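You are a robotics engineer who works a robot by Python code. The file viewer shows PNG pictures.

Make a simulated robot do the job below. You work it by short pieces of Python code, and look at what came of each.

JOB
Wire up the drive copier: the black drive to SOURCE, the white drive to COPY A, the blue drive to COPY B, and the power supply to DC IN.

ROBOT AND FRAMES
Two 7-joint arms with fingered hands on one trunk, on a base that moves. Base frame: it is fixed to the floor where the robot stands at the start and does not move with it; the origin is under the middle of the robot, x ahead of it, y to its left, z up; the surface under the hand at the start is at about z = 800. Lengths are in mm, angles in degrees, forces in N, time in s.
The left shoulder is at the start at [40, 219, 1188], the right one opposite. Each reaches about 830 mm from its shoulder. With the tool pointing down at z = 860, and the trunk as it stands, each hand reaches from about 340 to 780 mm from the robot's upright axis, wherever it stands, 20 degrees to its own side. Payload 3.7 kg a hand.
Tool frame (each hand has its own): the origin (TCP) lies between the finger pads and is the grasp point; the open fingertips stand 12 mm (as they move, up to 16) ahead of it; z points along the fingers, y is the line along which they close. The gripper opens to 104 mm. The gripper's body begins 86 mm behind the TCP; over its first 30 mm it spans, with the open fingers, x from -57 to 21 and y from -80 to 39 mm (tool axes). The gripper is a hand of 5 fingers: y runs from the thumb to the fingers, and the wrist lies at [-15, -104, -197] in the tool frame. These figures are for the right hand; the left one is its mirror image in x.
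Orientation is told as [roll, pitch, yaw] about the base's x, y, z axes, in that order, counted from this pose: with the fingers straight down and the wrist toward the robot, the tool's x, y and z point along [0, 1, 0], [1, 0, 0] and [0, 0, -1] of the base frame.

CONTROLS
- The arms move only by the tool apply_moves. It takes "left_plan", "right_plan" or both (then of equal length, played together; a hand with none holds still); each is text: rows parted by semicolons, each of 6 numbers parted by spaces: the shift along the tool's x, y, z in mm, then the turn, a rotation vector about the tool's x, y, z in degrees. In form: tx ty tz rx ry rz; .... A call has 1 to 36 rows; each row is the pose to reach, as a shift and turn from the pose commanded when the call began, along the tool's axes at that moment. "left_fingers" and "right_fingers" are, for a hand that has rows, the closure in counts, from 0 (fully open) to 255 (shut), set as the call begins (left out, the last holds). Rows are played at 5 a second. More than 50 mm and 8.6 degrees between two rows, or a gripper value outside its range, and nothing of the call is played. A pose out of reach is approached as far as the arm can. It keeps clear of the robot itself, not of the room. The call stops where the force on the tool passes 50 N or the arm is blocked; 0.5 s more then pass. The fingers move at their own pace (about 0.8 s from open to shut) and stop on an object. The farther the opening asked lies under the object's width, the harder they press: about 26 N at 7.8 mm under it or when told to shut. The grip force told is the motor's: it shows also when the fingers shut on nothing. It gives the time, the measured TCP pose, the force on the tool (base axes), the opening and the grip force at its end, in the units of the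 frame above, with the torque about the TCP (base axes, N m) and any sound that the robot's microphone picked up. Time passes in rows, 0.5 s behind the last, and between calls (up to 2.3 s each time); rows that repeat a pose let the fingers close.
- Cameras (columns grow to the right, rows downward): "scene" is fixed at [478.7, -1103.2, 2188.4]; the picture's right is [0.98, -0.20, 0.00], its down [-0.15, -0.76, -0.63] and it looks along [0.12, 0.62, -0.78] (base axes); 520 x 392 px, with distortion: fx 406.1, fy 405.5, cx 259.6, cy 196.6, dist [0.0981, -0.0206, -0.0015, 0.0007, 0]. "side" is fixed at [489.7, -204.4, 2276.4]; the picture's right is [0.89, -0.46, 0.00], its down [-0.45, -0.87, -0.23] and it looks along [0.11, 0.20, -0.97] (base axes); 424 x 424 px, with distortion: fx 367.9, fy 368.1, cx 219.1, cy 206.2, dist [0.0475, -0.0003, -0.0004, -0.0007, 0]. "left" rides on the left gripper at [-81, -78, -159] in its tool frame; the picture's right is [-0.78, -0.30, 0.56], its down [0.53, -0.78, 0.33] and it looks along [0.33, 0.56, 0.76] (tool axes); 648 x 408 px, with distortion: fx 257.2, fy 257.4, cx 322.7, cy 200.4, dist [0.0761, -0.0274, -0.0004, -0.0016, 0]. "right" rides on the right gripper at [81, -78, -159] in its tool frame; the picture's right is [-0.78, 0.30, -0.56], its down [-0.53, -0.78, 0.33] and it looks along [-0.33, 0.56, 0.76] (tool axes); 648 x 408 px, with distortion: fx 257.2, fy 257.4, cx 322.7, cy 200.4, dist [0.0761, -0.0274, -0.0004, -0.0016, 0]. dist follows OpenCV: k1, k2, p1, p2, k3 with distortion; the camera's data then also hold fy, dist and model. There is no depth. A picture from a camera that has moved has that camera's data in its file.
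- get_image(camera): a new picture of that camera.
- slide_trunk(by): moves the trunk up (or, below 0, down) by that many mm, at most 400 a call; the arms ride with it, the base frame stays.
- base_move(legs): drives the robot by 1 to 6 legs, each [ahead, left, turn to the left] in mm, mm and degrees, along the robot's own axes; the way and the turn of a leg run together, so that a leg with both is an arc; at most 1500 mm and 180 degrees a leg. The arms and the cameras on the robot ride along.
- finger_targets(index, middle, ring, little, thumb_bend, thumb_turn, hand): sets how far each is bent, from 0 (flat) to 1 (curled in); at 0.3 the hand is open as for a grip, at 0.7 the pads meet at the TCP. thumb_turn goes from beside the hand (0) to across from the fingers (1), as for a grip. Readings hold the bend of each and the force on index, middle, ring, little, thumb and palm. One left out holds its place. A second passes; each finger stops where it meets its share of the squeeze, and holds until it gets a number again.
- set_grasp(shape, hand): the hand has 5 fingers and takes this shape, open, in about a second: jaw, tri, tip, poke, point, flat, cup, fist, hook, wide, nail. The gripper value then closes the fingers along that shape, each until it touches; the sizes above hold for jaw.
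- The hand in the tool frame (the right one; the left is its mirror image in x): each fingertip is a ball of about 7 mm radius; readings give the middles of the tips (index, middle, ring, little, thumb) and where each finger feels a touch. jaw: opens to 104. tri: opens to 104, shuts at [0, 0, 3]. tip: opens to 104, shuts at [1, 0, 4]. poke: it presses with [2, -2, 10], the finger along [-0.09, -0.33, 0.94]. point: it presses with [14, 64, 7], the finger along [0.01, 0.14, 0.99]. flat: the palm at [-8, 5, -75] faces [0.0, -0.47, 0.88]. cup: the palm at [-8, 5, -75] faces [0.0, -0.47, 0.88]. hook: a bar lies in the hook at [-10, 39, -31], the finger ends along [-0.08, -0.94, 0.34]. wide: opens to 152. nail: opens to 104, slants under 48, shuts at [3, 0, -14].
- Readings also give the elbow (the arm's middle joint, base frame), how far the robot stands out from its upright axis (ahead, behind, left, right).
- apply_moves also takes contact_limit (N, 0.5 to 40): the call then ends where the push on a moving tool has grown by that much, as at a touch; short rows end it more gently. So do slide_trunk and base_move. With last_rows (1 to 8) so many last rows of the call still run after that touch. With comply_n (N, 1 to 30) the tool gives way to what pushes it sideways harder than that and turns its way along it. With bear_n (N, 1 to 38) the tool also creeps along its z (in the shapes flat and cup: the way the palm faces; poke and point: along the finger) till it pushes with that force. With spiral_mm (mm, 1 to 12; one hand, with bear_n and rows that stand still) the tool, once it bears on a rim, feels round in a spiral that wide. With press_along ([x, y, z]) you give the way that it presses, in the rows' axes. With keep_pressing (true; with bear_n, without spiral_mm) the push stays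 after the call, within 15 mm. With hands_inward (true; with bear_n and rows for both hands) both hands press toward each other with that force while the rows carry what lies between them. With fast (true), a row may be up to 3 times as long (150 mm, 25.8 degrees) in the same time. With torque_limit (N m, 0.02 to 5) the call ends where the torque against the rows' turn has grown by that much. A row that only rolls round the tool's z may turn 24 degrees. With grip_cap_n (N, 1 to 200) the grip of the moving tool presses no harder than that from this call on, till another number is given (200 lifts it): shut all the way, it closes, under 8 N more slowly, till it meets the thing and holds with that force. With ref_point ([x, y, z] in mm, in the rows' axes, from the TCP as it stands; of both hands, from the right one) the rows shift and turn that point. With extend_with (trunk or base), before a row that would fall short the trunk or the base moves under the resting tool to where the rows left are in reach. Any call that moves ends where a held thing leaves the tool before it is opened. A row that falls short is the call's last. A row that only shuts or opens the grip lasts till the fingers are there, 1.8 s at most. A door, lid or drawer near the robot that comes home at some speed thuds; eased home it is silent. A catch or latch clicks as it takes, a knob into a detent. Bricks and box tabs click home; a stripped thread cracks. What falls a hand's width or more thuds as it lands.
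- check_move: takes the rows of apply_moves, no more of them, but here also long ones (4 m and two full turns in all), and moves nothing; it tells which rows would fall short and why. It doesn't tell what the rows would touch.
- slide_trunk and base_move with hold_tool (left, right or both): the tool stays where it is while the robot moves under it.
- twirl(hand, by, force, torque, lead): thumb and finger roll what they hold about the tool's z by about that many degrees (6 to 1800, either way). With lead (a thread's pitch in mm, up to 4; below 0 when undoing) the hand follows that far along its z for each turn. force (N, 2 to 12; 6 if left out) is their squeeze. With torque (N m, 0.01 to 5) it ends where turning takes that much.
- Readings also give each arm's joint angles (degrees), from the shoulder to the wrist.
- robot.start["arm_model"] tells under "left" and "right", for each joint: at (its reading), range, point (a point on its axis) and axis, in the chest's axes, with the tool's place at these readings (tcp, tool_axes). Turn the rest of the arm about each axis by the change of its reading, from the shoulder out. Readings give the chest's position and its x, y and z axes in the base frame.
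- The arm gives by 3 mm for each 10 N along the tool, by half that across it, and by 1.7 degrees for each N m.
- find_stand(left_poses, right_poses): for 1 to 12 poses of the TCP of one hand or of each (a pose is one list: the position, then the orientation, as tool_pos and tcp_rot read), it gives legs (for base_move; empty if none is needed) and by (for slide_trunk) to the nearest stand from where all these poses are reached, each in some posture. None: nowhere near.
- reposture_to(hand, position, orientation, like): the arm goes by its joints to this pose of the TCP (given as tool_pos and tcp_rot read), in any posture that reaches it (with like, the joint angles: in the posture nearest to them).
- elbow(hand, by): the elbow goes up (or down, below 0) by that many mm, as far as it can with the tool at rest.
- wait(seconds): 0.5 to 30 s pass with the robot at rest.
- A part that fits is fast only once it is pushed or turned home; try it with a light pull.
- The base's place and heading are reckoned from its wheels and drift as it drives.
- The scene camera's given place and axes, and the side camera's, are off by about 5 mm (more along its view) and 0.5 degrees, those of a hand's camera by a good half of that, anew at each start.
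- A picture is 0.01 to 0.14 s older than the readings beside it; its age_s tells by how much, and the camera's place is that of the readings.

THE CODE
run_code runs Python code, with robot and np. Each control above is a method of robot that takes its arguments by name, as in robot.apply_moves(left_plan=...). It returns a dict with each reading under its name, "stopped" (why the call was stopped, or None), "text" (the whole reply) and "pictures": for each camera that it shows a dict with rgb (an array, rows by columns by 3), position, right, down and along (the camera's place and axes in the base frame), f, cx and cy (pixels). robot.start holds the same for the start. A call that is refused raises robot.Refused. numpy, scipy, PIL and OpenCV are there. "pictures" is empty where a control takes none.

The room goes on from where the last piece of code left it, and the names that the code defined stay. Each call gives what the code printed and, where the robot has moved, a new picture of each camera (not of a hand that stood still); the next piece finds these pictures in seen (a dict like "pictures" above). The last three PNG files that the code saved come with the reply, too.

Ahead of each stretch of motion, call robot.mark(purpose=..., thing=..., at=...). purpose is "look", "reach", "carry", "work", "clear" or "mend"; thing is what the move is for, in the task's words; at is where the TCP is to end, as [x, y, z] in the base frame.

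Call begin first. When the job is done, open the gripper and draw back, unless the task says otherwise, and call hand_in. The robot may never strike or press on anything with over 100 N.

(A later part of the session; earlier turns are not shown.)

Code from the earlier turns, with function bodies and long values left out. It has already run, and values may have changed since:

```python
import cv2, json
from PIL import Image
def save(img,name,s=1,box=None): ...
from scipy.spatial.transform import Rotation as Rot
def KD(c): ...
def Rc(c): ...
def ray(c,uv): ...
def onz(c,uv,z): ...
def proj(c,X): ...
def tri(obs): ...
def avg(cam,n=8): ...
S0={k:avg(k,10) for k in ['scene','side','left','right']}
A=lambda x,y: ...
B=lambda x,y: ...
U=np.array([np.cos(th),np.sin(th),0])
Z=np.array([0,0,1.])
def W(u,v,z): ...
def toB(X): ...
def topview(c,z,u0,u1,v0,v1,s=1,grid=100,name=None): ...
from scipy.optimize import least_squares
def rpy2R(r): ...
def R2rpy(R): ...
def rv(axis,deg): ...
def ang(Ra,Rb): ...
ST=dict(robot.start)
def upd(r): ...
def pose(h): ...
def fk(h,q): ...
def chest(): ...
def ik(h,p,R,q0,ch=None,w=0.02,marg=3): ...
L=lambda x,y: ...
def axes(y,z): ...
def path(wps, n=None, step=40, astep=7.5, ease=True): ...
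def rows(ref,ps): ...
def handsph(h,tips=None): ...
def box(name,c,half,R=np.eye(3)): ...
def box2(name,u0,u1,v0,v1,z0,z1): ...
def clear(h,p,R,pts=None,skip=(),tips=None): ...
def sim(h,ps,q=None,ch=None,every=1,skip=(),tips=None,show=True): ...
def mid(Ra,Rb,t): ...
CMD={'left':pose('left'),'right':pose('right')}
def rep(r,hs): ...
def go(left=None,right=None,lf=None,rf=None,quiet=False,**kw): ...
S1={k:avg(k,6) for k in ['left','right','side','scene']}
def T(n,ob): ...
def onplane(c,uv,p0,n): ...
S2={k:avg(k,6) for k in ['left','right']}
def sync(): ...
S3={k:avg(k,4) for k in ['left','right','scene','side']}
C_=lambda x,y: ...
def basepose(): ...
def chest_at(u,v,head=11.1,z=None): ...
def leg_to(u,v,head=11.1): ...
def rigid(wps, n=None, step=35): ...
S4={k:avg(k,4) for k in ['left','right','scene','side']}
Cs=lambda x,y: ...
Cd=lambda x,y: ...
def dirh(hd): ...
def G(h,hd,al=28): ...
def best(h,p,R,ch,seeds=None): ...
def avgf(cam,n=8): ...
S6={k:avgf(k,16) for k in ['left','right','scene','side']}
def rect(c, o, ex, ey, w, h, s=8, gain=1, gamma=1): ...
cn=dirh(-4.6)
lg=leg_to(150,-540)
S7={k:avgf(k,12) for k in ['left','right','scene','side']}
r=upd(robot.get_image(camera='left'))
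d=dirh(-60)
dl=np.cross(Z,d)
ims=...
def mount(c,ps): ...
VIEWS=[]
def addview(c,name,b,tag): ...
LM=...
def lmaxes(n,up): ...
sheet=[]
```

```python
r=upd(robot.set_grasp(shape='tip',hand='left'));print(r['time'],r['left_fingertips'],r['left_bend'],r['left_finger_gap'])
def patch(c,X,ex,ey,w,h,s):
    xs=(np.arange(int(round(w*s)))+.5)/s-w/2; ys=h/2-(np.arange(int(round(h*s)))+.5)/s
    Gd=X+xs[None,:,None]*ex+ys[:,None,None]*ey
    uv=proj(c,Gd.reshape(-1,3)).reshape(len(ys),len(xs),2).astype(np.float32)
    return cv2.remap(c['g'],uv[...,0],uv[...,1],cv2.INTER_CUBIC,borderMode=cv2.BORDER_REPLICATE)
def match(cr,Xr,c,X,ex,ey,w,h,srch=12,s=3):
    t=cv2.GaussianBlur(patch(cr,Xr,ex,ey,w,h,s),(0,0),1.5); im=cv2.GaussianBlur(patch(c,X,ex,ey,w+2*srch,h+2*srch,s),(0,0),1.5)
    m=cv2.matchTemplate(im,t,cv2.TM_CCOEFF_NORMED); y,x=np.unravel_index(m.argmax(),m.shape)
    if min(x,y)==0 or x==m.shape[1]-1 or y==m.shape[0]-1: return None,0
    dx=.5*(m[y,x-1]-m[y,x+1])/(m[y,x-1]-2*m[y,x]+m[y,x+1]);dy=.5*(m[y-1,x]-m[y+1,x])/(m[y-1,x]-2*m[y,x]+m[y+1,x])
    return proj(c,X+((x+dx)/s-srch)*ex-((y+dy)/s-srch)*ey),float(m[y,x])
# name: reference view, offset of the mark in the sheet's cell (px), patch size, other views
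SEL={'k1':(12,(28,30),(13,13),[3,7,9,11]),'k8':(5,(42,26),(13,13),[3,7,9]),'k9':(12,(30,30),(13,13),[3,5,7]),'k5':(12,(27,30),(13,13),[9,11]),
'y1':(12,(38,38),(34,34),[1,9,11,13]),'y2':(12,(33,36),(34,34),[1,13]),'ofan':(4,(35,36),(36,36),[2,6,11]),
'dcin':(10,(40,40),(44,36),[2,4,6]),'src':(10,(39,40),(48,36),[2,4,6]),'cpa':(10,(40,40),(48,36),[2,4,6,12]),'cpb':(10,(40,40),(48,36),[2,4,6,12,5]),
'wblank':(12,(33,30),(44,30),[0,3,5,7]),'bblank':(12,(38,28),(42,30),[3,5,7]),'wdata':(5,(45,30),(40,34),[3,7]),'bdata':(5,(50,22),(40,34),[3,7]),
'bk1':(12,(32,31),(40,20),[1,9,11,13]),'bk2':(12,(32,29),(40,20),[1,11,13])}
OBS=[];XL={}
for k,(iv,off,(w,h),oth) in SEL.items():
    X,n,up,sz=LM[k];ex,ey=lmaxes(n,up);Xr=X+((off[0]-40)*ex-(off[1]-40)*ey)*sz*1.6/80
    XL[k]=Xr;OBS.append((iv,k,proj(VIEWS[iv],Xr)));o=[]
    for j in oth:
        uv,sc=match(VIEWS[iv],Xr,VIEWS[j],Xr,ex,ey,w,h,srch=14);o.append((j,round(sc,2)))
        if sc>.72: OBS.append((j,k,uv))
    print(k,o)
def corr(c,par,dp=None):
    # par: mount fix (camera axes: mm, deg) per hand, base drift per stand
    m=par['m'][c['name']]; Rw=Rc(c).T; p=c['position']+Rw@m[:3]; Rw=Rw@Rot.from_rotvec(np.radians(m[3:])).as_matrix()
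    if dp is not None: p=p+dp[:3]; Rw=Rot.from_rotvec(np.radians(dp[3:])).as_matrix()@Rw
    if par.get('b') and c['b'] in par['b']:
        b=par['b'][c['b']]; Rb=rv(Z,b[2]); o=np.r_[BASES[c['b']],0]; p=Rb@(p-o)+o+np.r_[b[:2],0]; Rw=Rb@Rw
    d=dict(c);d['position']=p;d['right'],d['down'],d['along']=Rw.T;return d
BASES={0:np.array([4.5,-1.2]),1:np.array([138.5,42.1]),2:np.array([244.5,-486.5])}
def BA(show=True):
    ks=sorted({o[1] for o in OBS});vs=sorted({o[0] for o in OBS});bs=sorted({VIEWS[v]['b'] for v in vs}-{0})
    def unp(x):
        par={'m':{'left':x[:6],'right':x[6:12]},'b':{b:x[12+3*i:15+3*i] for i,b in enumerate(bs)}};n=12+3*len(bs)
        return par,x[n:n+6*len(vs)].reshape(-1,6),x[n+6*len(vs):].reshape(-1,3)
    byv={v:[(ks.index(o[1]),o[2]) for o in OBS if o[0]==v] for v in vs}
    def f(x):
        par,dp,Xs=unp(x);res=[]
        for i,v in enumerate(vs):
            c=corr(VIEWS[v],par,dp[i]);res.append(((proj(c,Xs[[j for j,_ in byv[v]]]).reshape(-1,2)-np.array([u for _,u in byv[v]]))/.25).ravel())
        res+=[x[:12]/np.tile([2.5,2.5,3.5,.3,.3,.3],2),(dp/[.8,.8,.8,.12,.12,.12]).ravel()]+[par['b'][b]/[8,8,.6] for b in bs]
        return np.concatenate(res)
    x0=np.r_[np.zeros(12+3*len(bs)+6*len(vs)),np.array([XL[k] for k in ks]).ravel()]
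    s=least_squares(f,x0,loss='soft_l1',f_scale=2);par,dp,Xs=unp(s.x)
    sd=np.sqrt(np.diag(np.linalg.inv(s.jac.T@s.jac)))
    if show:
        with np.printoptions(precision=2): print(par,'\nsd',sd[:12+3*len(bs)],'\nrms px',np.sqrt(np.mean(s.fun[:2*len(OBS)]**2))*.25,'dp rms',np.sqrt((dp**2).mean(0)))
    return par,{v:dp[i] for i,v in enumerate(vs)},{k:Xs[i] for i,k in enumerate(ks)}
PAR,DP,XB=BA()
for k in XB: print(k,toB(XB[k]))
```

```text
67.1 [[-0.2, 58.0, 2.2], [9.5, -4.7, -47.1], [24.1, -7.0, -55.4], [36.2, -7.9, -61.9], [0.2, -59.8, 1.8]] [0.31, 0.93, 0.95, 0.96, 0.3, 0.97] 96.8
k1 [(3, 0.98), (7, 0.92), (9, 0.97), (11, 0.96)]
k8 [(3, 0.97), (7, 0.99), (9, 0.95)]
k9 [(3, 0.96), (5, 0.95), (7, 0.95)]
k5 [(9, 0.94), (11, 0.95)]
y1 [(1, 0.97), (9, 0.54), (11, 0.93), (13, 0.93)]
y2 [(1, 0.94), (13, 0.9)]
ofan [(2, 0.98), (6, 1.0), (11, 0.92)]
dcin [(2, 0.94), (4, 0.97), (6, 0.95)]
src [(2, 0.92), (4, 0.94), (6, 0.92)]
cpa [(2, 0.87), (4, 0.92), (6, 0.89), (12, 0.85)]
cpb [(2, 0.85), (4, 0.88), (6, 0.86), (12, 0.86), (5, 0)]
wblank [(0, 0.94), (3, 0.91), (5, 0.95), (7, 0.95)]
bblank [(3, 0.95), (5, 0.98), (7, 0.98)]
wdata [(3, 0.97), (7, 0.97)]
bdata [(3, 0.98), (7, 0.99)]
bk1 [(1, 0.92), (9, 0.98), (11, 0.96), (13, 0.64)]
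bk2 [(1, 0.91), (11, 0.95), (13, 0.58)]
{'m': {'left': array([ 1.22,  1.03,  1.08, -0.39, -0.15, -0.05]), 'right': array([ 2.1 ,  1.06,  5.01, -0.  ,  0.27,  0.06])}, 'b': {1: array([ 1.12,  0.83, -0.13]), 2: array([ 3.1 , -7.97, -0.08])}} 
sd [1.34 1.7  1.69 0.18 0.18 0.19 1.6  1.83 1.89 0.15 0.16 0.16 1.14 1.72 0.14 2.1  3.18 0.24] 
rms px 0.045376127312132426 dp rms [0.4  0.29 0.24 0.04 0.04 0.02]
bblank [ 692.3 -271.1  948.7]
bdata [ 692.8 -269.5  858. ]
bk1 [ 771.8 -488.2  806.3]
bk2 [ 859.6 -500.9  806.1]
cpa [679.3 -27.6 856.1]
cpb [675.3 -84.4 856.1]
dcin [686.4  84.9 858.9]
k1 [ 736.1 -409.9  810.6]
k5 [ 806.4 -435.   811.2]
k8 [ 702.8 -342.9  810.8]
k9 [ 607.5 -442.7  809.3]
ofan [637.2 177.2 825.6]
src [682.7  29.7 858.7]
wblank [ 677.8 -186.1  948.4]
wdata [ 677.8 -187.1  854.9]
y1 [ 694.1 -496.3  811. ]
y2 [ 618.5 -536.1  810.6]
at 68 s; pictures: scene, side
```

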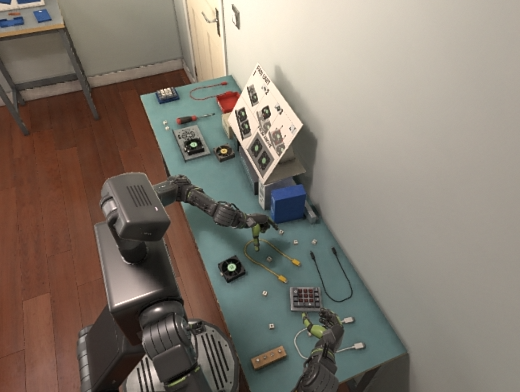

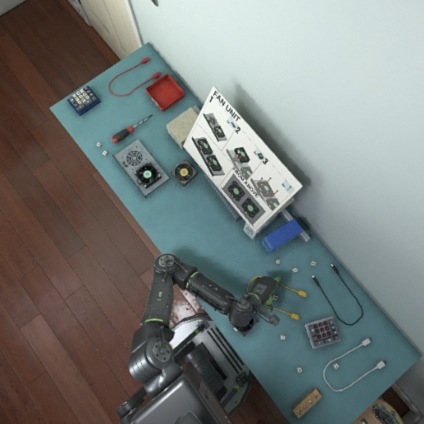

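```python
def cm(c): return corr(c,{'m':PAR['m']})
def drift(X,b):  # true -> reckoned frame of stand b
    p=PAR['b'][b];o=np.r_[BASES[b],0];return rv(Z,p[2]).T@(np.array(X)-o-np.r_[p[:2],0])+o
E=lambda x,y:(380+(x+.5)/12-.5,195+(y+.5)/12-.5)
cs=np.array([onz(cm(S7['left']),E(*p),810.8) for p in[(213,288),(447,203),(527,325),(287,420)]]);print(toB(cs))
y1=cs.mean(0);dd=toB(cs[1]+cs[2]-cs[0]-cs[3]);hd1=np.degrees(np.arctan2(dd[1],dd[0]));print(toB(y1),hd1,np.linalg.norm(dd)/2)
_hs=handsph
def handsph(h,tips=None):
    t=np.array(ST[h+'_fingertips'] if tips is None else tips,float);S=_hs(h,t);sg=-1 if h=='left' else 1
    S[-2,:]=[sg*85,-85,-168,22]
    ex=[]
    for i,x,dz in((1,-10,0),(2,-28,-3),(3,-44,-12)):
        if t[i][2]<-35: ex+=[[sg*x,13,-20+dz,8.5],[sg*x,-10,-27+dz,8]]
    return np.vstack([S,ex]) if ex else S
def tipsfor(h,gap):
    sg=-1 if h=='left' else 1
    return np.array([[sg*1,gap/2+7,3.5],[-sg*9.5,-4.7,-47],[-sg*24,-7,-55],[-sg*36,-8,-62],[0,-gap/2-7,3]])
MT={'left':(np.array([-81.2,-77.6,-159.3]),np.array([[-.776,-.296,.557],[.535,-.777,.332],[.334,.555,.762]])),'right':(np.array([80.8,-78,-159.4]),np.array([[-.776,.296,-.557],[-.535,-.777,.332],[-.334,.555,.762]]))}
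def vcam(h,p,R):
    c={k:S7[h][k] for k in('f','fy','cx','cy','dist')};c['position']=p+R@MT[h][0];c['right'],c['down'],c['along']=MT[h][1]@R.T;return c
def spheres(h,p,R,pts=None,tips=None):
    S=handsph(h,tips);C=S[:,:3]@R.T+p;r=S[:,3]
    if pts is not None:
        C=np.vstack([C]+[pts[3]+(pts[5]-pts[3])*t for t in np.linspace(0,1,7)]+[pts[1]+(pts[3]-pts[1])*t for t in np.linspace(.2,1,5)]);r=np.r_[r,[48]*7,[55]*5]
    return C,r
def los(o,X,C,r,near=30):
    d=X-o;Ln=np.linalg.norm(d);d=d/Ln;t=np.clip((C-o)@d,0,Ln);m=np.linalg.norm(C-o,axis=1)>r+8
    return (np.linalg.norm(C-o-t[:,None]*d,axis=1)-r)[m].min()
def gap2(a,b): return (np.linalg.norm(a[0][:,None]-b[0][None],axis=2)-a[1][:,None]-b[1][None]).min()
def findobs(h,X,n,others,q0,N=4000,ch=None,seed=0,tips=None,top=6,dr=(170,300)):
    rng=np.random.default_rng(seed);out=[];tips=tipsfor(h,30) if tips is None else tips
    for i in range(N):
        az=rng.uniform(30,80)*rng.choice([-1,1]);el=rng.uniform(8,40);D=rng.uniform(*dr)
        dv=rv(Z,az)@n*np.cos(np.radians(el))+Z*np.sin(np.radians(el));Cc=X+D*dv
        hd=rng.uniform(20,170)*(1 if h=='right' else -1);al=rng.uniform(-45,35);ro=rng.uniform(-25,25)
        R=rv(dirh(hd),ro)@G(h,hd,al);p=Cc-R@MT[h][0];c=vcam(h,p,R)
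        if (X-Cc)@c['along']<.6*D: continue
        uv=proj(c,X)
        if not(50<uv[0]<598 and 40<uv[1]<370): continue
        s=spheres(h,p,R,None,tips)
        if los(Cc,X,*s)<22 or los(Cc,X,*others[0])<5: continue
        if clear(h,p,R,None,(),tips)[1]<25 or min(gap2(s,o) for o in others)<30: continue
        q,e,pts=ik(h,p,R,np.array(q0,float),ch,marg=10)
        if e>1: continue
        s=spheres(h,p,R,pts,tips);g=min(gap2(s,o) for o in others)
        if g<30 or clear(h,p,R,pts,(),tips)[1]<25: continue
        out.append((D/np.cos(np.radians(el))+.25*np.abs(q-q0).sum(),p,R,q,dict(az=round(az),el=round(el),D=round(D),hd=round(hd),al=round(al),ro=round(ro),uv=uv.round(),g=round(g))))
    out.sort(key=lambda t:t[0])
    for o in out[:top]: print(round(o[0]),toB(o[1]).round(),o[3].round(),o[4])
    return out
sockB=drift(XB['bdata'],2);sockB[2]=841;print('blue',toB(sockB))
Rins=G('left',-6);pins=sockB-dirh(-6)*30+Z*3
q,e,pts=ik('left',pins,Rins,np.array([48,43,-67,104,17,-105,149.]));print(q,e,clear('left',pins,Rins,pts,(),tipsfor('left',17)))
Rg=G('left',hd1);pg=y1+Z*2
q2,e,pts2=ik('left',pg,Rg,np.array(ST['left_joint angles']));print(q2,e,clear('left',pg,Rg,pts2,('bench',),tipsfor('left',30)))
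oth=[spheres('left',pins,Rins,pts,tipsfor('left',17)),spheres('left',pg,Rg,pts2,tipsfor('left',30))]
oo=findobs('right',sockB-dirh(-6)*4,-dirh(-6),oth[:1],[40,50,-40,100,50,-60,50])
print('also clear of the pick');oo2=findobs('right',sockB-dirh(-6)*4,-dirh(-6),oth,[40,50,-40,100,50,-60,50],dr=(200,420))
```

```text
[[ 695.7 -469.4  810.8]
 [ 709.3 -491.7  810.8]
 [ 696.1 -499.6  810.8]
 [ 681.8 -477.4  810.8]]
[ 695.7 -484.5  810.8] -57.98887965248748 26.26646764679396
blue [ 690.9 -260.4  841. ]
[  48.1   41.5  -69.4  104.7   15.4 -103.1  146.6] 0.0004378262158491673 ('white', np.float64(3.6), 13)
[ 39.6  21.2 -61.5  93.9   5.2 -72.7 103.5] 0.006276649399419672 ('keypad', np.float64(83.6), 28)
also clear of the pick
at 68 s; pictures: none, as the robot has not moved
```

```python
def handsph(h,tips=None):
    tips=np.array(ST[h+'_fingertips'] if tips is None else tips,float).copy()
    if h=='left': tips[:,0]*=-1
    S=[]
    for x in(-40,-17,4):
        for y,z,r in((-40,-118,20),(-15,-103,19),(8,-88,18),(26,-72,15)): S.append([x,y,z,r])
    for i,(x,dz) in enumerate(((10,0),(-10,0),(-28,-3),(-45,-12))):
        k=np.array([x,29,-62.+dz*.6])
        if tips[i][2]<-35: m=np.array([x,13,-20.+dz]);S+=[[*tips[i],7.5],[*m,8.5],[x,-10,-27+dz,8],[*((m+k)/2),10]]
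        else: m=(k+tips[i])/2+np.array([0,5,0]);S+=[[*tips[i],7.5],[*m,9.5],[*((m+tips[i])/2),8.5],[*((m+k)/2),10]]
    k=np.array([5,-35,-88.]); m=(k+tips[4])/2+np.array([0,-10,0]); S+=[[*tips[4],8],[*m,13],[*((m+tips[4])/2),10],[*k,20],[*((m+k)/2),17]]
    S+=[[-15,-60,-138,36],[-15,-75,-158,42],[-15,-104,-197,50],[85,-85,-168,22],[50,-80,-165,12]]
    S=np.array(S,float)
    if h=='left': S[:,0]*=-1
    return S
box('white',(738,-172,885),(63,27,83),rv([0,0,1],4));box('blue',(753,-268,885),(63,27,83),rv([0,0,1],-6))
from collections import Counter
def findobs(h,X,n,others,q0,N=20000,ch=None,seed=0,tips=None,top=6,dr=(170,300),side=None):
    rng=np.random.default_rng(seed);out=[];tips=tipsfor(h,30) if tips is None else tips;cnt=Counter()
    for i in range(N):
        az=rng.uniform(25,82)*(side or rng.choice([-1,1]));el=rng.uniform(8,42);D=rng.uniform(*dr)
        dv=rv(Z,az)@n*np.cos(np.radians(el))+Z*np.sin(np.radians(el));Cc=X+D*dv
        if los(Cc,X,*others[0])<3: cnt['hidden']+=1;continue
        hd=rng.uniform(0,200)*(1 if h=='right' else -1);al=rng.uniform(-55,35);ro=rng.uniform(-35,35)
        R=rv(dirh(hd),ro)@G(h,hd,al);p=Cc-R@MT[h][0];c=vcam(h,p,R)
        if (X-Cc)@c['along']<.6*D: cnt['fov']+=1;continue
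        uv=proj(c,X)
        if not(40<uv[0]<608 and 30<uv[1]<375): cnt['fov']+=1;continue
        s=spheres(h,p,R,None,tips)
        if los(Cc,X,*s)<12: cnt['own']+=1;continue
        if clear(h,p,R,None,(),tips)[1]<25: cnt['room']+=1;continue
        if min(gap2(s,o) for o in others)<25: cnt['other']+=1;continue
        if cnt['ik']+cnt['arm']+len(out)>250: break
        q,e,pts=ik(h,p,R,np.array(q0,float),ch,marg=8)
        if e>1: cnt['ik']+=1;continue
        s=spheres(h,p,R,pts,tips);g=min(gap2(s,o) for o in others)
        if g<25 or clear(h,p,R,pts,(),tips)[1]<25: cnt['arm']+=1;continue
        out.append((D/np.cos(np.radians(el))+.25*np.abs(q-q0).sum(),p,R,q,dict(az=round(az),el=round(el),D=round(D),hd=round(hd),al=round(al),ro=round(ro),uv=uv.round(),g=round(g))))
    out.sort(key=lambda t:t[0]);print(cnt)
    for o in out[:top]: print(round(o[0]),toB(o[1]).round(),o[3].round(),o[4])
    return out
pins=sockB-dirh(-6)*30+Z*3
print(clear('left',pins+dirh(-6)*16,Rins,pts,(),tipsfor('left',17)))
oth=[spheres('left',pins,Rins,pts,tipsfor('left',17)),spheres('left',pg,Rg,pts2,tipsfor('left',30))]
oo=findobs('right',sockB-dirh(-6)*4,-dirh(-6),oth[:1],[40,50,-40,100,50,-60,50])
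print('also clear of the pick');oo2=findobs('right',sockB-dirh(-6)*4,-dirh(-6),oth,[40,50,-40,100,50,-60,50],dr=(200,450))
```

```text
('blue', np.float64(3.5), 12)
Counter({'hidden': 10054, 'fov': 7286, 'room': 1422, 'own': 954, 'other': 155, 'ik': 7})
272 [ 754. -390.  873.] [ 47.   3. -72.  71. -23. -30.  25.] {'az': 58, 'el': 9, 'D': 208, 'hd': 163, 'al': -52, 'ro': -24, 'uv': array([244.,  39.]), 'g': 56}
280 [ 756. -393.  868.] [ 39.   2. -58.  69. -16. -16.  16.] {'az': 62, 'el': 10, 'D': 216, 'hd': 161, 'al': -42, 'ro': -34, 'uv': array([204.,  57.]), 'g': 87}
282 [ 791. -386.  863.] [ 55.  -1. -69.  56.  14. -22.  20.] {'az': 70, 'el': 28, 'D': 195, 'hd': 145, 'al': -20, 'ro': -29, 'uv': array([108.,  51.]), 'g': 44}
304 [ 732. -373.  853.] [ 52.   7. -77.  68.  11. -12.   9.] {'az': 62, 'el': 11, 'D': 236, 'hd': 171, 'al': -37, 'ro': -28, 'uv': array([263., 112.]), 'g': 65}
305 [ 729. -358.  916.] [ 47.   6. -67.  76.  -5. -16.  10.] {'az': 58, 'el': 18, 'D': 233, 'hd': 175, 'al': -48, 'ro': -33, 'uv': array([187., 141.]), 'g': 31}
307 [ 729. -386.  847.] [ 59.   5. -83.  71.  19. -31.  -0.] {'az': 60, 'el': 14, 'D': 238, 'hd': 170, 'al': -41, 'ro': -11, 'uv': array([312.,  87.]), 'g': 56}
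also clear of the pick
Counter({'hidden': 9967, 'fov': 7227, 'own': 956, 'room': 943, 'other': 498, 'ik': 204})
418 [ 766. -487.  929.] [ 60.  26. -80.  78.  12.   4.  16.] {'az': 80, 'el': 15, 'D': 345, 'hd': 180, 'al': -46, 'ro': -34, 'uv': array([158.,  49.]), 'g': 31}
435 [ 760. -508.  866.] [ 43.  16. -46.  72.  79. -36. -79.] {'az': 82, 'el': 11, 'D': 365, 'hd': 179, 'al': -36, 'ro': -22, 'uv': array([265.,  37.]), 'g': 34}
457 [ 582. -552.  855.] [ 16.  30. -55. 122. -16. -56.  55.] {'az': 51, 'el': 17, 'D': 399, 'hd': 108, 'al': 4, 'ro': -29, 'uv': array([133.,  38.]), 'g': 50}
467 [ 711. -539.  858.] [ 49.  27. -60.  85.  69. -41. -54.] {'az': 77, 'el': 15, 'D': 401, 'hd': 177, 'al': -29, 'ro': -11, 'uv': array([325.,  54.]), 'g': 27}
472 [ 728. -433. 1004.] [ 71.  21. -78.  92.  45. -32. -22.] {'az': 71, 'el': 33, 'D': 353, 'hd': 183, 'al': -48, 'ro': -14, 'uv': array([180.,  90.]), 'g': 30}
474 [ 732. -537.  871.] [ 61.  33. -90.  77.  35.   8.  59.] {'az': 81, 'el': 20, 'D': 398, 'hd': 117, 'al': 31, 'ro': -34, 'uv': array([107., 163.]), 'g': 57}
at 68 s; pictures: none, as the robot has not moved
```

```python
def findobs(h,X,n,others,q0,N=40000,ch=None,seed=0,tips=None,top=5,dr=(170,300),side=None,hr=(60,160),ar=(-30,30),rr=(-40,20),zmin=865,nmax=120):
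    rng=np.random.default_rng(seed);out=[];tips=tipsfor(h,30) if tips is None else tips;cnt=Counter();sg=1 if h=='right' else -1
    for i in range(N):
        az=rng.uniform(20,82)*(side or rng.choice([-1,1]));el=rng.uniform(8,42);D=rng.uniform(*dr)
        dv=rv(Z,az)@n*np.cos(np.radians(el))+Z*np.sin(np.radians(el));Cc=X+D*dv
        hd=rng.uniform(*hr)*sg;al=rng.uniform(*ar);ro=rng.uniform(*rr)*sg
        R=rv(dirh(hd),ro)@G(h,hd,al);p=Cc-R@MT[h][0];c=vcam(h,p,R)
        if p[2]<zmin or (X-Cc)@c['along']<.55*D: cnt['fov']+=1;continue
        uv=proj(c,X)
        if not(35<uv[0]<613 and 28<uv[1]<375): cnt['fov']+=1;continue
        if los(Cc,X,*others[0])<3: cnt['hidden']+=1;continue
        s=spheres(h,p,R,None,tips)
        if los(Cc,X,*s)<12: cnt['own']+=1;continue
        if clear(h,p,R,None,(),tips)[1]<25: cnt['room']+=1;continue
        if min(gap2(s,o) for o in others)<25: cnt['other']+=1;continue
        if cnt['ik']+cnt['arm']+len(out)>nmax: break
        q,e,pts=ik(h,p,R,np.array(q0,float),ch,marg=8)
        if e>1: cnt['ik']+=1;continue
        s=spheres(h,p,R,pts,tips);g=min(gap2(s,o) for o in others)
        if g<25 or clear(h,p,R,pts,(),tips)[1]<25: cnt['arm']+=1;continue
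        res=1/np.linalg.norm(proj(c,X+Z)-uv)
        out.append((250*res+.15*np.abs(q-q0).sum(),p,R,q,dict(az=round(az),el=round(el),D=round(D),hd=round(hd),al=round(al),ro=round(ro),uv=uv.round(),g=round(g),mmpx=round(res,2))))
    out.sort(key=lambda t:t[0]);print(cnt)
    for o in out[:top]: print(round(o[0]),toB(o[1]).round(),o[3].round(),o[4])
    return out
q0=[40,50,-40,100,50,-60,50]
oo=findobs('right',sockB-dirh(-6)*4,-dirh(-6),oth[:1],q0,dr=(200,350),side=1)
oo2=findobs('right',sockB-dirh(-6)*4,-dirh(-6),oth,q0,dr=(300,480),side=1)
sockCB=drift(XB['cpb'],2);sockCB[2]=841;Rc2=G('left',-4);pc2=sockCB-dirh(-4)*30+Z*3
q,e,pts3=ik('left',pc2,Rc2,np.array([48,43,-67,104,17,-105,149.]));print(q,e,clear('left',pc2,Rc2,pts3,(),tipsfor('left',17)))
oo3=findobs('right',sockCB-dirh(-4)*4,-dirh(-4),[spheres('left',pc2,Rc2,pts3,tipsfor('left',17))],q0,dr=(200,400),side=1)
```

```text
Counter({'fov': 4709, 'hidden': 435, 'other': 24, 'room': 11, 'own': 9})
177 [ 782. -410.  881.] [ 45.   3. -58.  68.  -4. -23.  27.] {'az': 68, 'el': 25, 'D': 216, 'hd': 141, 'al': -21, 'ro': -37, 'uv': array([65., 56.]), 'g': 51, 'mmpx': np.float64(0.58)}
195 [ 771. -394.  888.] [ 52.   3. -67.  69.   3. -29.  23.] {'az': 64, 'el': 27, 'D': 215, 'hd': 149, 'al': -27, 'ro': -30, 'uv': array([125.,  70.]), 'g': 35, 'mmpx': np.float64(0.65)}
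225 [ 757. -485.  893.] [ 49.  18. -62.  84.  17. -36.  25.] {'az': 72, 'el': 28, 'D': 295, 'hd': 134, 'al': -12, 'ro': -29, 'uv': array([60., 30.]), 'g': 85, 'mmpx': np.float64(0.8)}
229 [ 729. -449.  877.] [ 30.   7. -46.  86.  -5. -30.  46.] {'az': 64, 'el': 28, 'D': 275, 'hd': 105, 'al': 18, 'ro': -36, 'uv': array([ 55., 178.]), 'g': 51, 'mmpx': np.float64(0.82)}
229 [ 777. -452.  900.] [ 50.  15. -62.  73.  27. -15.  22.] {'az': 77, 'el': 27, 'D': 288, 'hd': 132, 'al': 0, 'ro': -40, 'uv': array([ 37., 126.]), 'g': 95, 'mmpx': np.float64(0.8)}
Counter({'fov': 6745, 'hidden': 1590, 'other': 474, 'own': 32, 'room': 7})
232 [ 607. -625.  880.] [ 37.  42. -46. 110.  55. -66.  54.] {'az': 78, 'el': 30, 'D': 460, 'hd': 97, 'al': 30, 'ro': 10, 'uv': array([57., 59.]), 'g': 103, 'mmpx': np.float64(0.9)}
257 [ 544. -537.  905.] [ 39.  24. -54. 123.  31. -97.  87.] {'az': 62, 'el': 39, 'D': 402, 'hd': 79, 'al': 23, 'ro': 14, 'uv': array([69., 72.]), 'g': 32, 'mmpx': np.float64(0.93)}
277 [ 698. -598.  886.] [ 43.  36. -51.  95.  54. -44.  22.] {'az': 80, 'el': 27, 'D': 429, 'hd': 115, 'al': 19, 'ro': -15, 'uv': array([74., 73.]), 'g': 79, 'mmpx': np.float64(1.06)}
282 [ 711. -547.  881.] [ 35.  29. -49.  94.  34. -28.  36.] {'az': 76, 'el': 25, 'D': 387, 'hd': 107, 'al': 26, 'ro': -28, 'uv': array([ 57., 149.]), 'g': 51, 'mmpx': np.float64(1.07)}
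287 [ 569. -569.  900.] [ 27.  31. -51. 129.  10. -80.  73.] {'az': 59, 'el': 32, 'D': 427, 'hd': 87, 'al': 22, 'ro': -8, 'uv': array([62., 96.]), 'g': 46, 'mmpx': np.float64(1.06)}
[ 43.4  66.4 -65.3 102.5  22.5 -79.2 141. ] 0.007122268137642328 ('copier', np.float64(13.7), 12)
Counter({'fov': 16442, 'hidden': 1964, 'room': 597, 'own': 32, 'other': 2, 'ik': 1})
239 [ 632. -337.  869.] [ 45.  -6. -62.  81.  14. -73.  77.] {'az': 71, 'el': 37, 'D': 350, 'hd': 90, 'al': 26, 'ro': 2, 'uv': array([ 50., 125.]), 'g': 100, 'mmpx': np.float64(0.85)}
241 [ 651. -376.  877.] [ 53.   0. -61.  77.  37. -68.  53.] {'az': 80, 'el': 35, 'D': 385, 'hd': 107, 'al': 22, 'ro': 6, 'uv': array([80., 58.]), 'g': 155, 'mmpx': np.float64(0.88)}
251 [ 637. -389.  873.] [ 43.   5. -65.  94.   7. -66.  58.] {'az': 66, 'el': 27, 'D': 390, 'hd': 109, 'al': 11, 'ro': -15, 'uv': array([68., 32.]), 'g': 145, 'mmpx': np.float64(0.92)}
253 [ 585. -349.  866.] [ 43.  -2. -63.  91.  18. -76.  74.] {'az': 66, 'el': 34, 'D': 376, 'hd': 96, 'al': 25, 'ro': 5, 'uv': array([104.,  66.]), 'g': 116, 'mmpx': np.float64(0.92)}
255 [ 522. -333.  868.] [ 37.  -6. -66.  98.  12. -88.  89.] {'az': 58, 'el': 34, 'D': 386, 'hd': 86, 'al': 28, 'ro': 12, 'uv': array([114.,  52.]), 'g': 109, 'mmpx': np.float64(0.91)}
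at 68 s; pictures: none, as the robot has not moved
```

```python
robot.mark(purpose='look',thing='blue drive socket, for the plug-in; the wrist posture also serves the power cable',at=list(map(float,W(600,-720,1010))))
Ro=rv(dirh(97),8)@G('right',97,28)
r=upd(robot.reposture_to(hand='right',position=list(map(float,W(600,-720,1010))),orientation=list(map(float,R2rpy(Ro))),like=[45,55,-40,110,60,-70,60]));rep(r,['right'])
CMD['right']=(W(600,-720,1010),Ro)
CMD['left']=pose('left')
PIN={'left':np.array([-.5,0,3.5]),'right':np.array([.5,0,3.5])}
Rg=G('left',hd1);pg=np.r_[y1[:2],809]-Rg@PIN['left']
robot.mark(purpose='reach',thing='yellow data cable, first plug',at=list(map(float,pg)))
PL=path([CMD['left'],(pg+Z*60-dirh(hd1)*25,Rg),(pg+Z*32,Rg)],step=30)
r=go(PL,lf=172)
print(r['left_fingertips'],toB(CMD['left'][0]))
V1=avgf('left',3)
save(V1['rgb'],'a.png',6,(230,160,430,340))
```

```text
t 73.0 stopped: None
  right uvz [ 599.4 -721.2 1010.3] {'tcp_rot': [28.0, 8.1, 18.4], 'contact_force': [-0.2, -0.1, 0.2], 'torque': [-0.01, -0.01, 0.01], 'finger_gap': 42.0, 'finger_force': 0.0, 'finger forces': [0.1, 0.0, 0.0, 0.0, 0.0, 0.0], 'joint angles': [43.8, 56.4, -30.7, 116.0, 75.5, -77.2, 47.6]}
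t 75.1 stopped: None
  left uvz [ 696.3 -482.2  844.4] {'tcp_rot': [-27.7, -0.2, 43.3], 'contact_force': [0.2, 1.3, 0.6], 'torque': [0.01, -0.01, 0.0], 'finger_gap': 31.9, 'finger_force': 0.1, 'finger forces': [0.1, 0.0, 0.0, 0.0, 0.0, 0.0], 'joint angles': [41.2, 21.9, -59.6, 98.7, 7.4, -77.9, 101.5]}
   ["left joints allow a turn about the tool's z of: [360.0, -110.0]"]
[[-0.9, 17.8, 2.6], [9.5, -4.0, -48.5], [25.2, -6.9, -56.3], [37.0, -7.9, -61.8], [-0.7, -20.3, 2.3]] [ 694.6 -482.7  843.9]
at 75 s; pictures: scene, right, left, side, a.png
```

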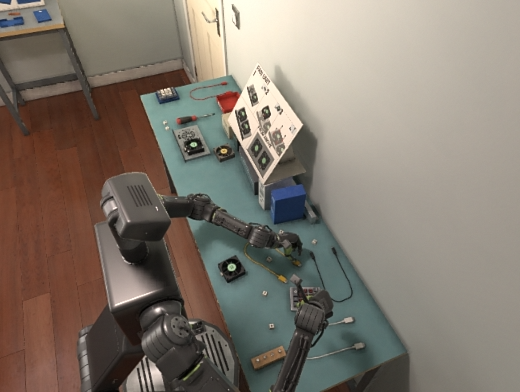

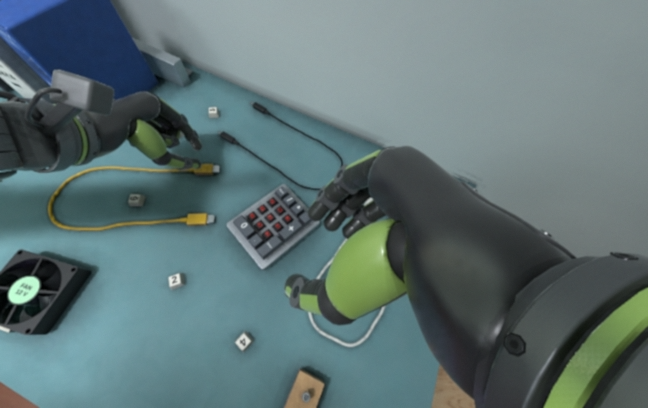

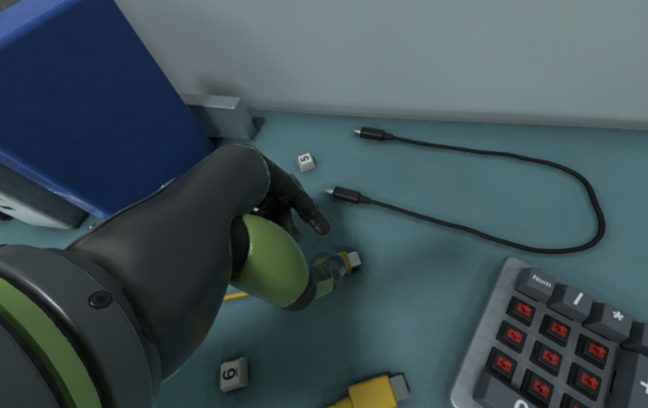

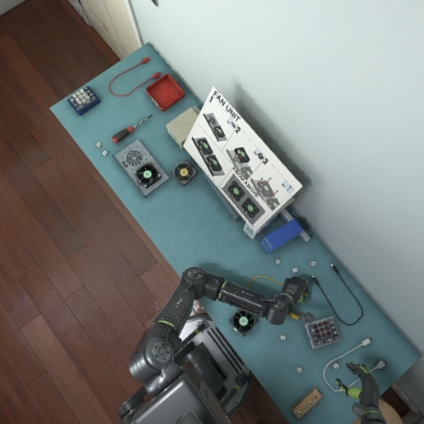

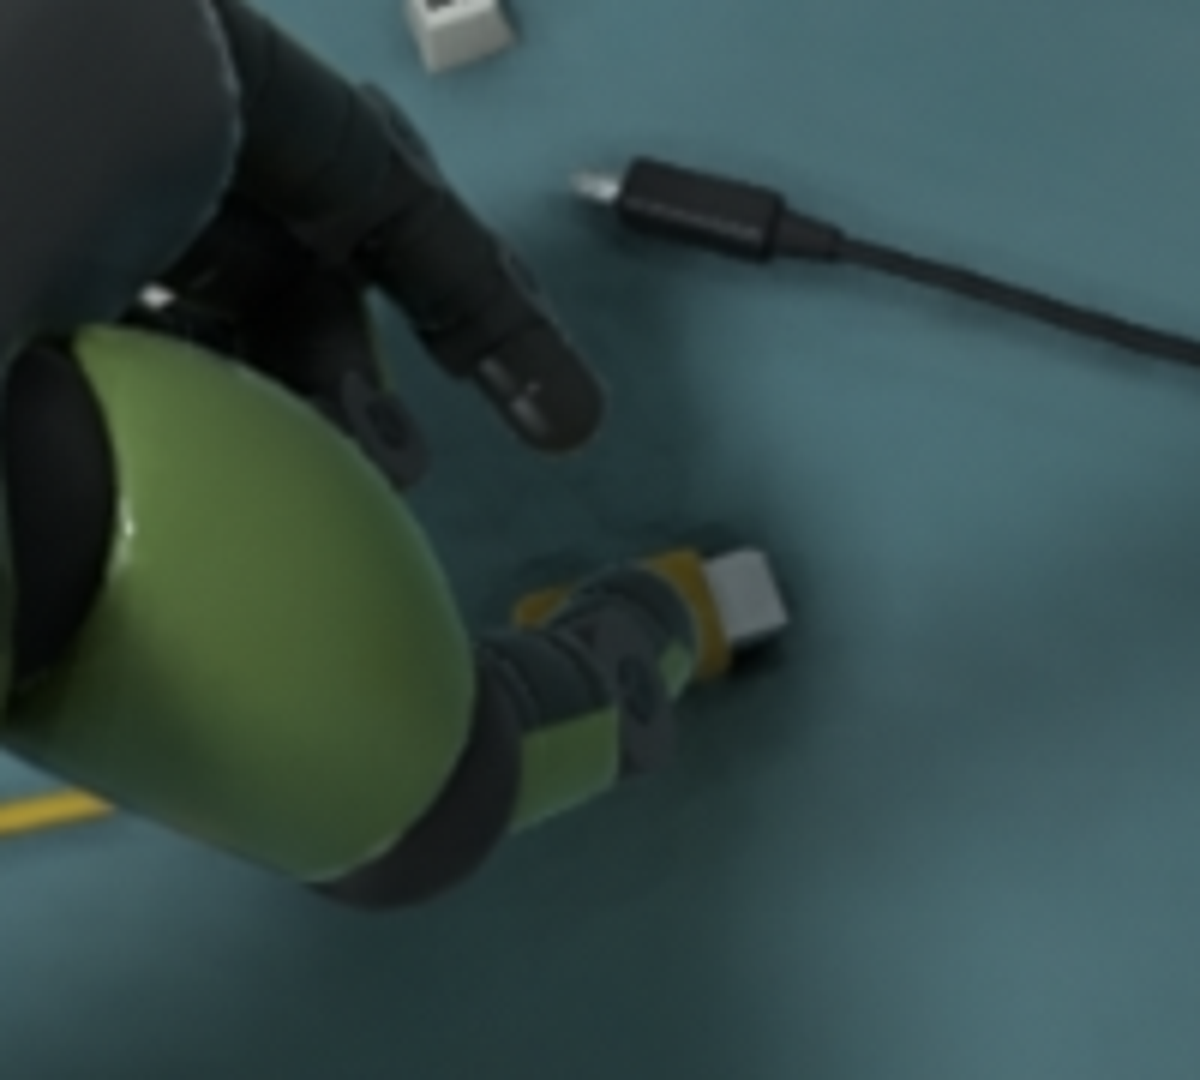

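```python
F=lambda x,y:(230+(x+.5)/6-.5,160+(y+.5)/6-.5)
c=cm(V1)
cs2=np.array([onz(c,F(*p),810.8) for p in[(518,605),(697,551),(727,668)]]);print(toB(cs2),toB(cs[:3]))
p,R=pose('left');tp=np.array(ST['left_fingertips'])
print((proj(c,tp[[0,4]]@R.T+p)-[230,160]+.5)*6)
print((proj(c,tp[[0,4]]@CMD['left'][1].T+CMD['left'][0])-[230,160]+.5)*6)
print('cam implied tcp',toB(V1['position']-CMD['left'][1]@MT['left'][0]))
V1r=avgf('right',3);save(V1r['rgb'],'a.png',7,(20,50,250,240))
```

```text
[[ 694.7 -469.7  810.8]
 [ 707.8 -492.8  810.8]
 [ 692.3 -500.3  810.8]] [[ 695.7 -469.4  810.8]
 [ 709.3 -491.7  810.8]
 [ 696.1 -499.6  810.8]]
[[551.4 398.6]
 [644.2 673.7]]
[[553.4 412.8]
 [645.7 690.7]]
cam implied tcp [ 696.5 -483.   843.4]
at 75 s; pictures: a.png
```

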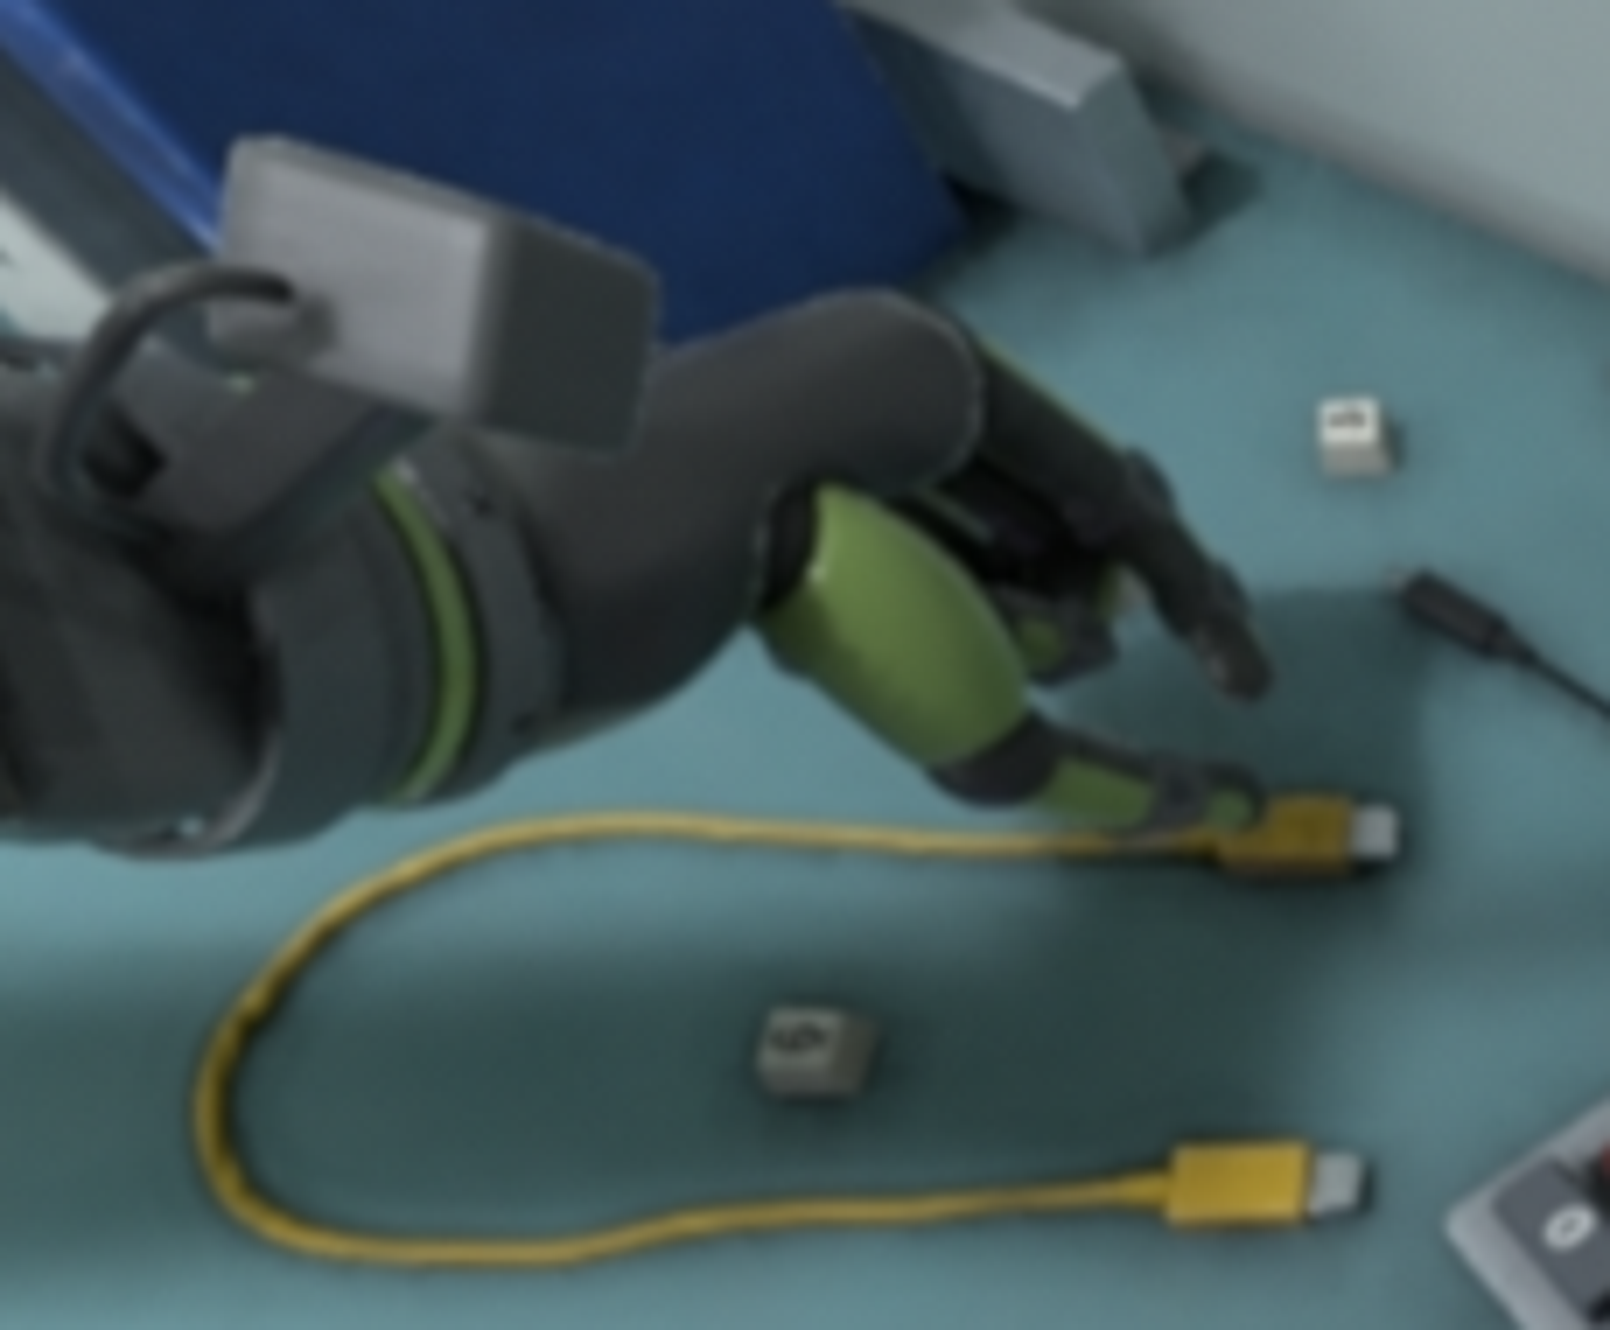

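```python
Rg=G('left',-59);p0=CMD['left'][0]+W(-2.3,0,0)
PL=[(p0+Z*dz,Rg) for dz in(-10,-20,-26,-29,-31,-33,-35,-37)]
r=go(PL,lf=158,contact_limit=2.5)
print(r['left_fingertips'],r['left_bend'])
V2=avgf('left',2);V2r=avgf('right',2)
save(V2['rgb'],'a.png',6,(230,160,430,340));save(V2r['rgb'],'b.png',10,(110,100,250,220))
```

```text
t 77.5 stopped: stopped in row 8 (left hand): the force on the tool changed by as much as was asked; the commanded pose now lies on the row's line, as far along as the tool got
  left uvz [ 694.  -480.9  813.8] {'tcp_rot': [-27.8, -0.3, 42.4], 'contact_force': [-0.3, 1.0, 1.1], 'torque': [-0.04, 0.03, 0.01], 'finger_gap': 37.5, 'finger_force': 0.0, 'finger forces': [0.1, 0.1, 0.0, 0.0, 0.9, 0.1], 'joint angles': [38.3, 21.9, -60.4, 95.7, 4.7, -72.9, 102.0]}
   ["left joints allow a turn about the tool's z of: [360.0, -140.0]", "stopped in row 8 (left hand): the force on the tool changed by as much as was asked; the commanded pose now lies on the row's line, as far along as the tool got"]
[[-0.5, 27.1, 4.3], [8.2, -4.5, -46.6], [25.1, -6.8, -55.2], [37.0, -7.9, -61.8], [0.0, -28.2, 3.4]] [0.54, 0.93, 0.95, 0.96, 0.56, 1.0]
at 78 s; pictures: scene, left, side, a.png, b.png
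```

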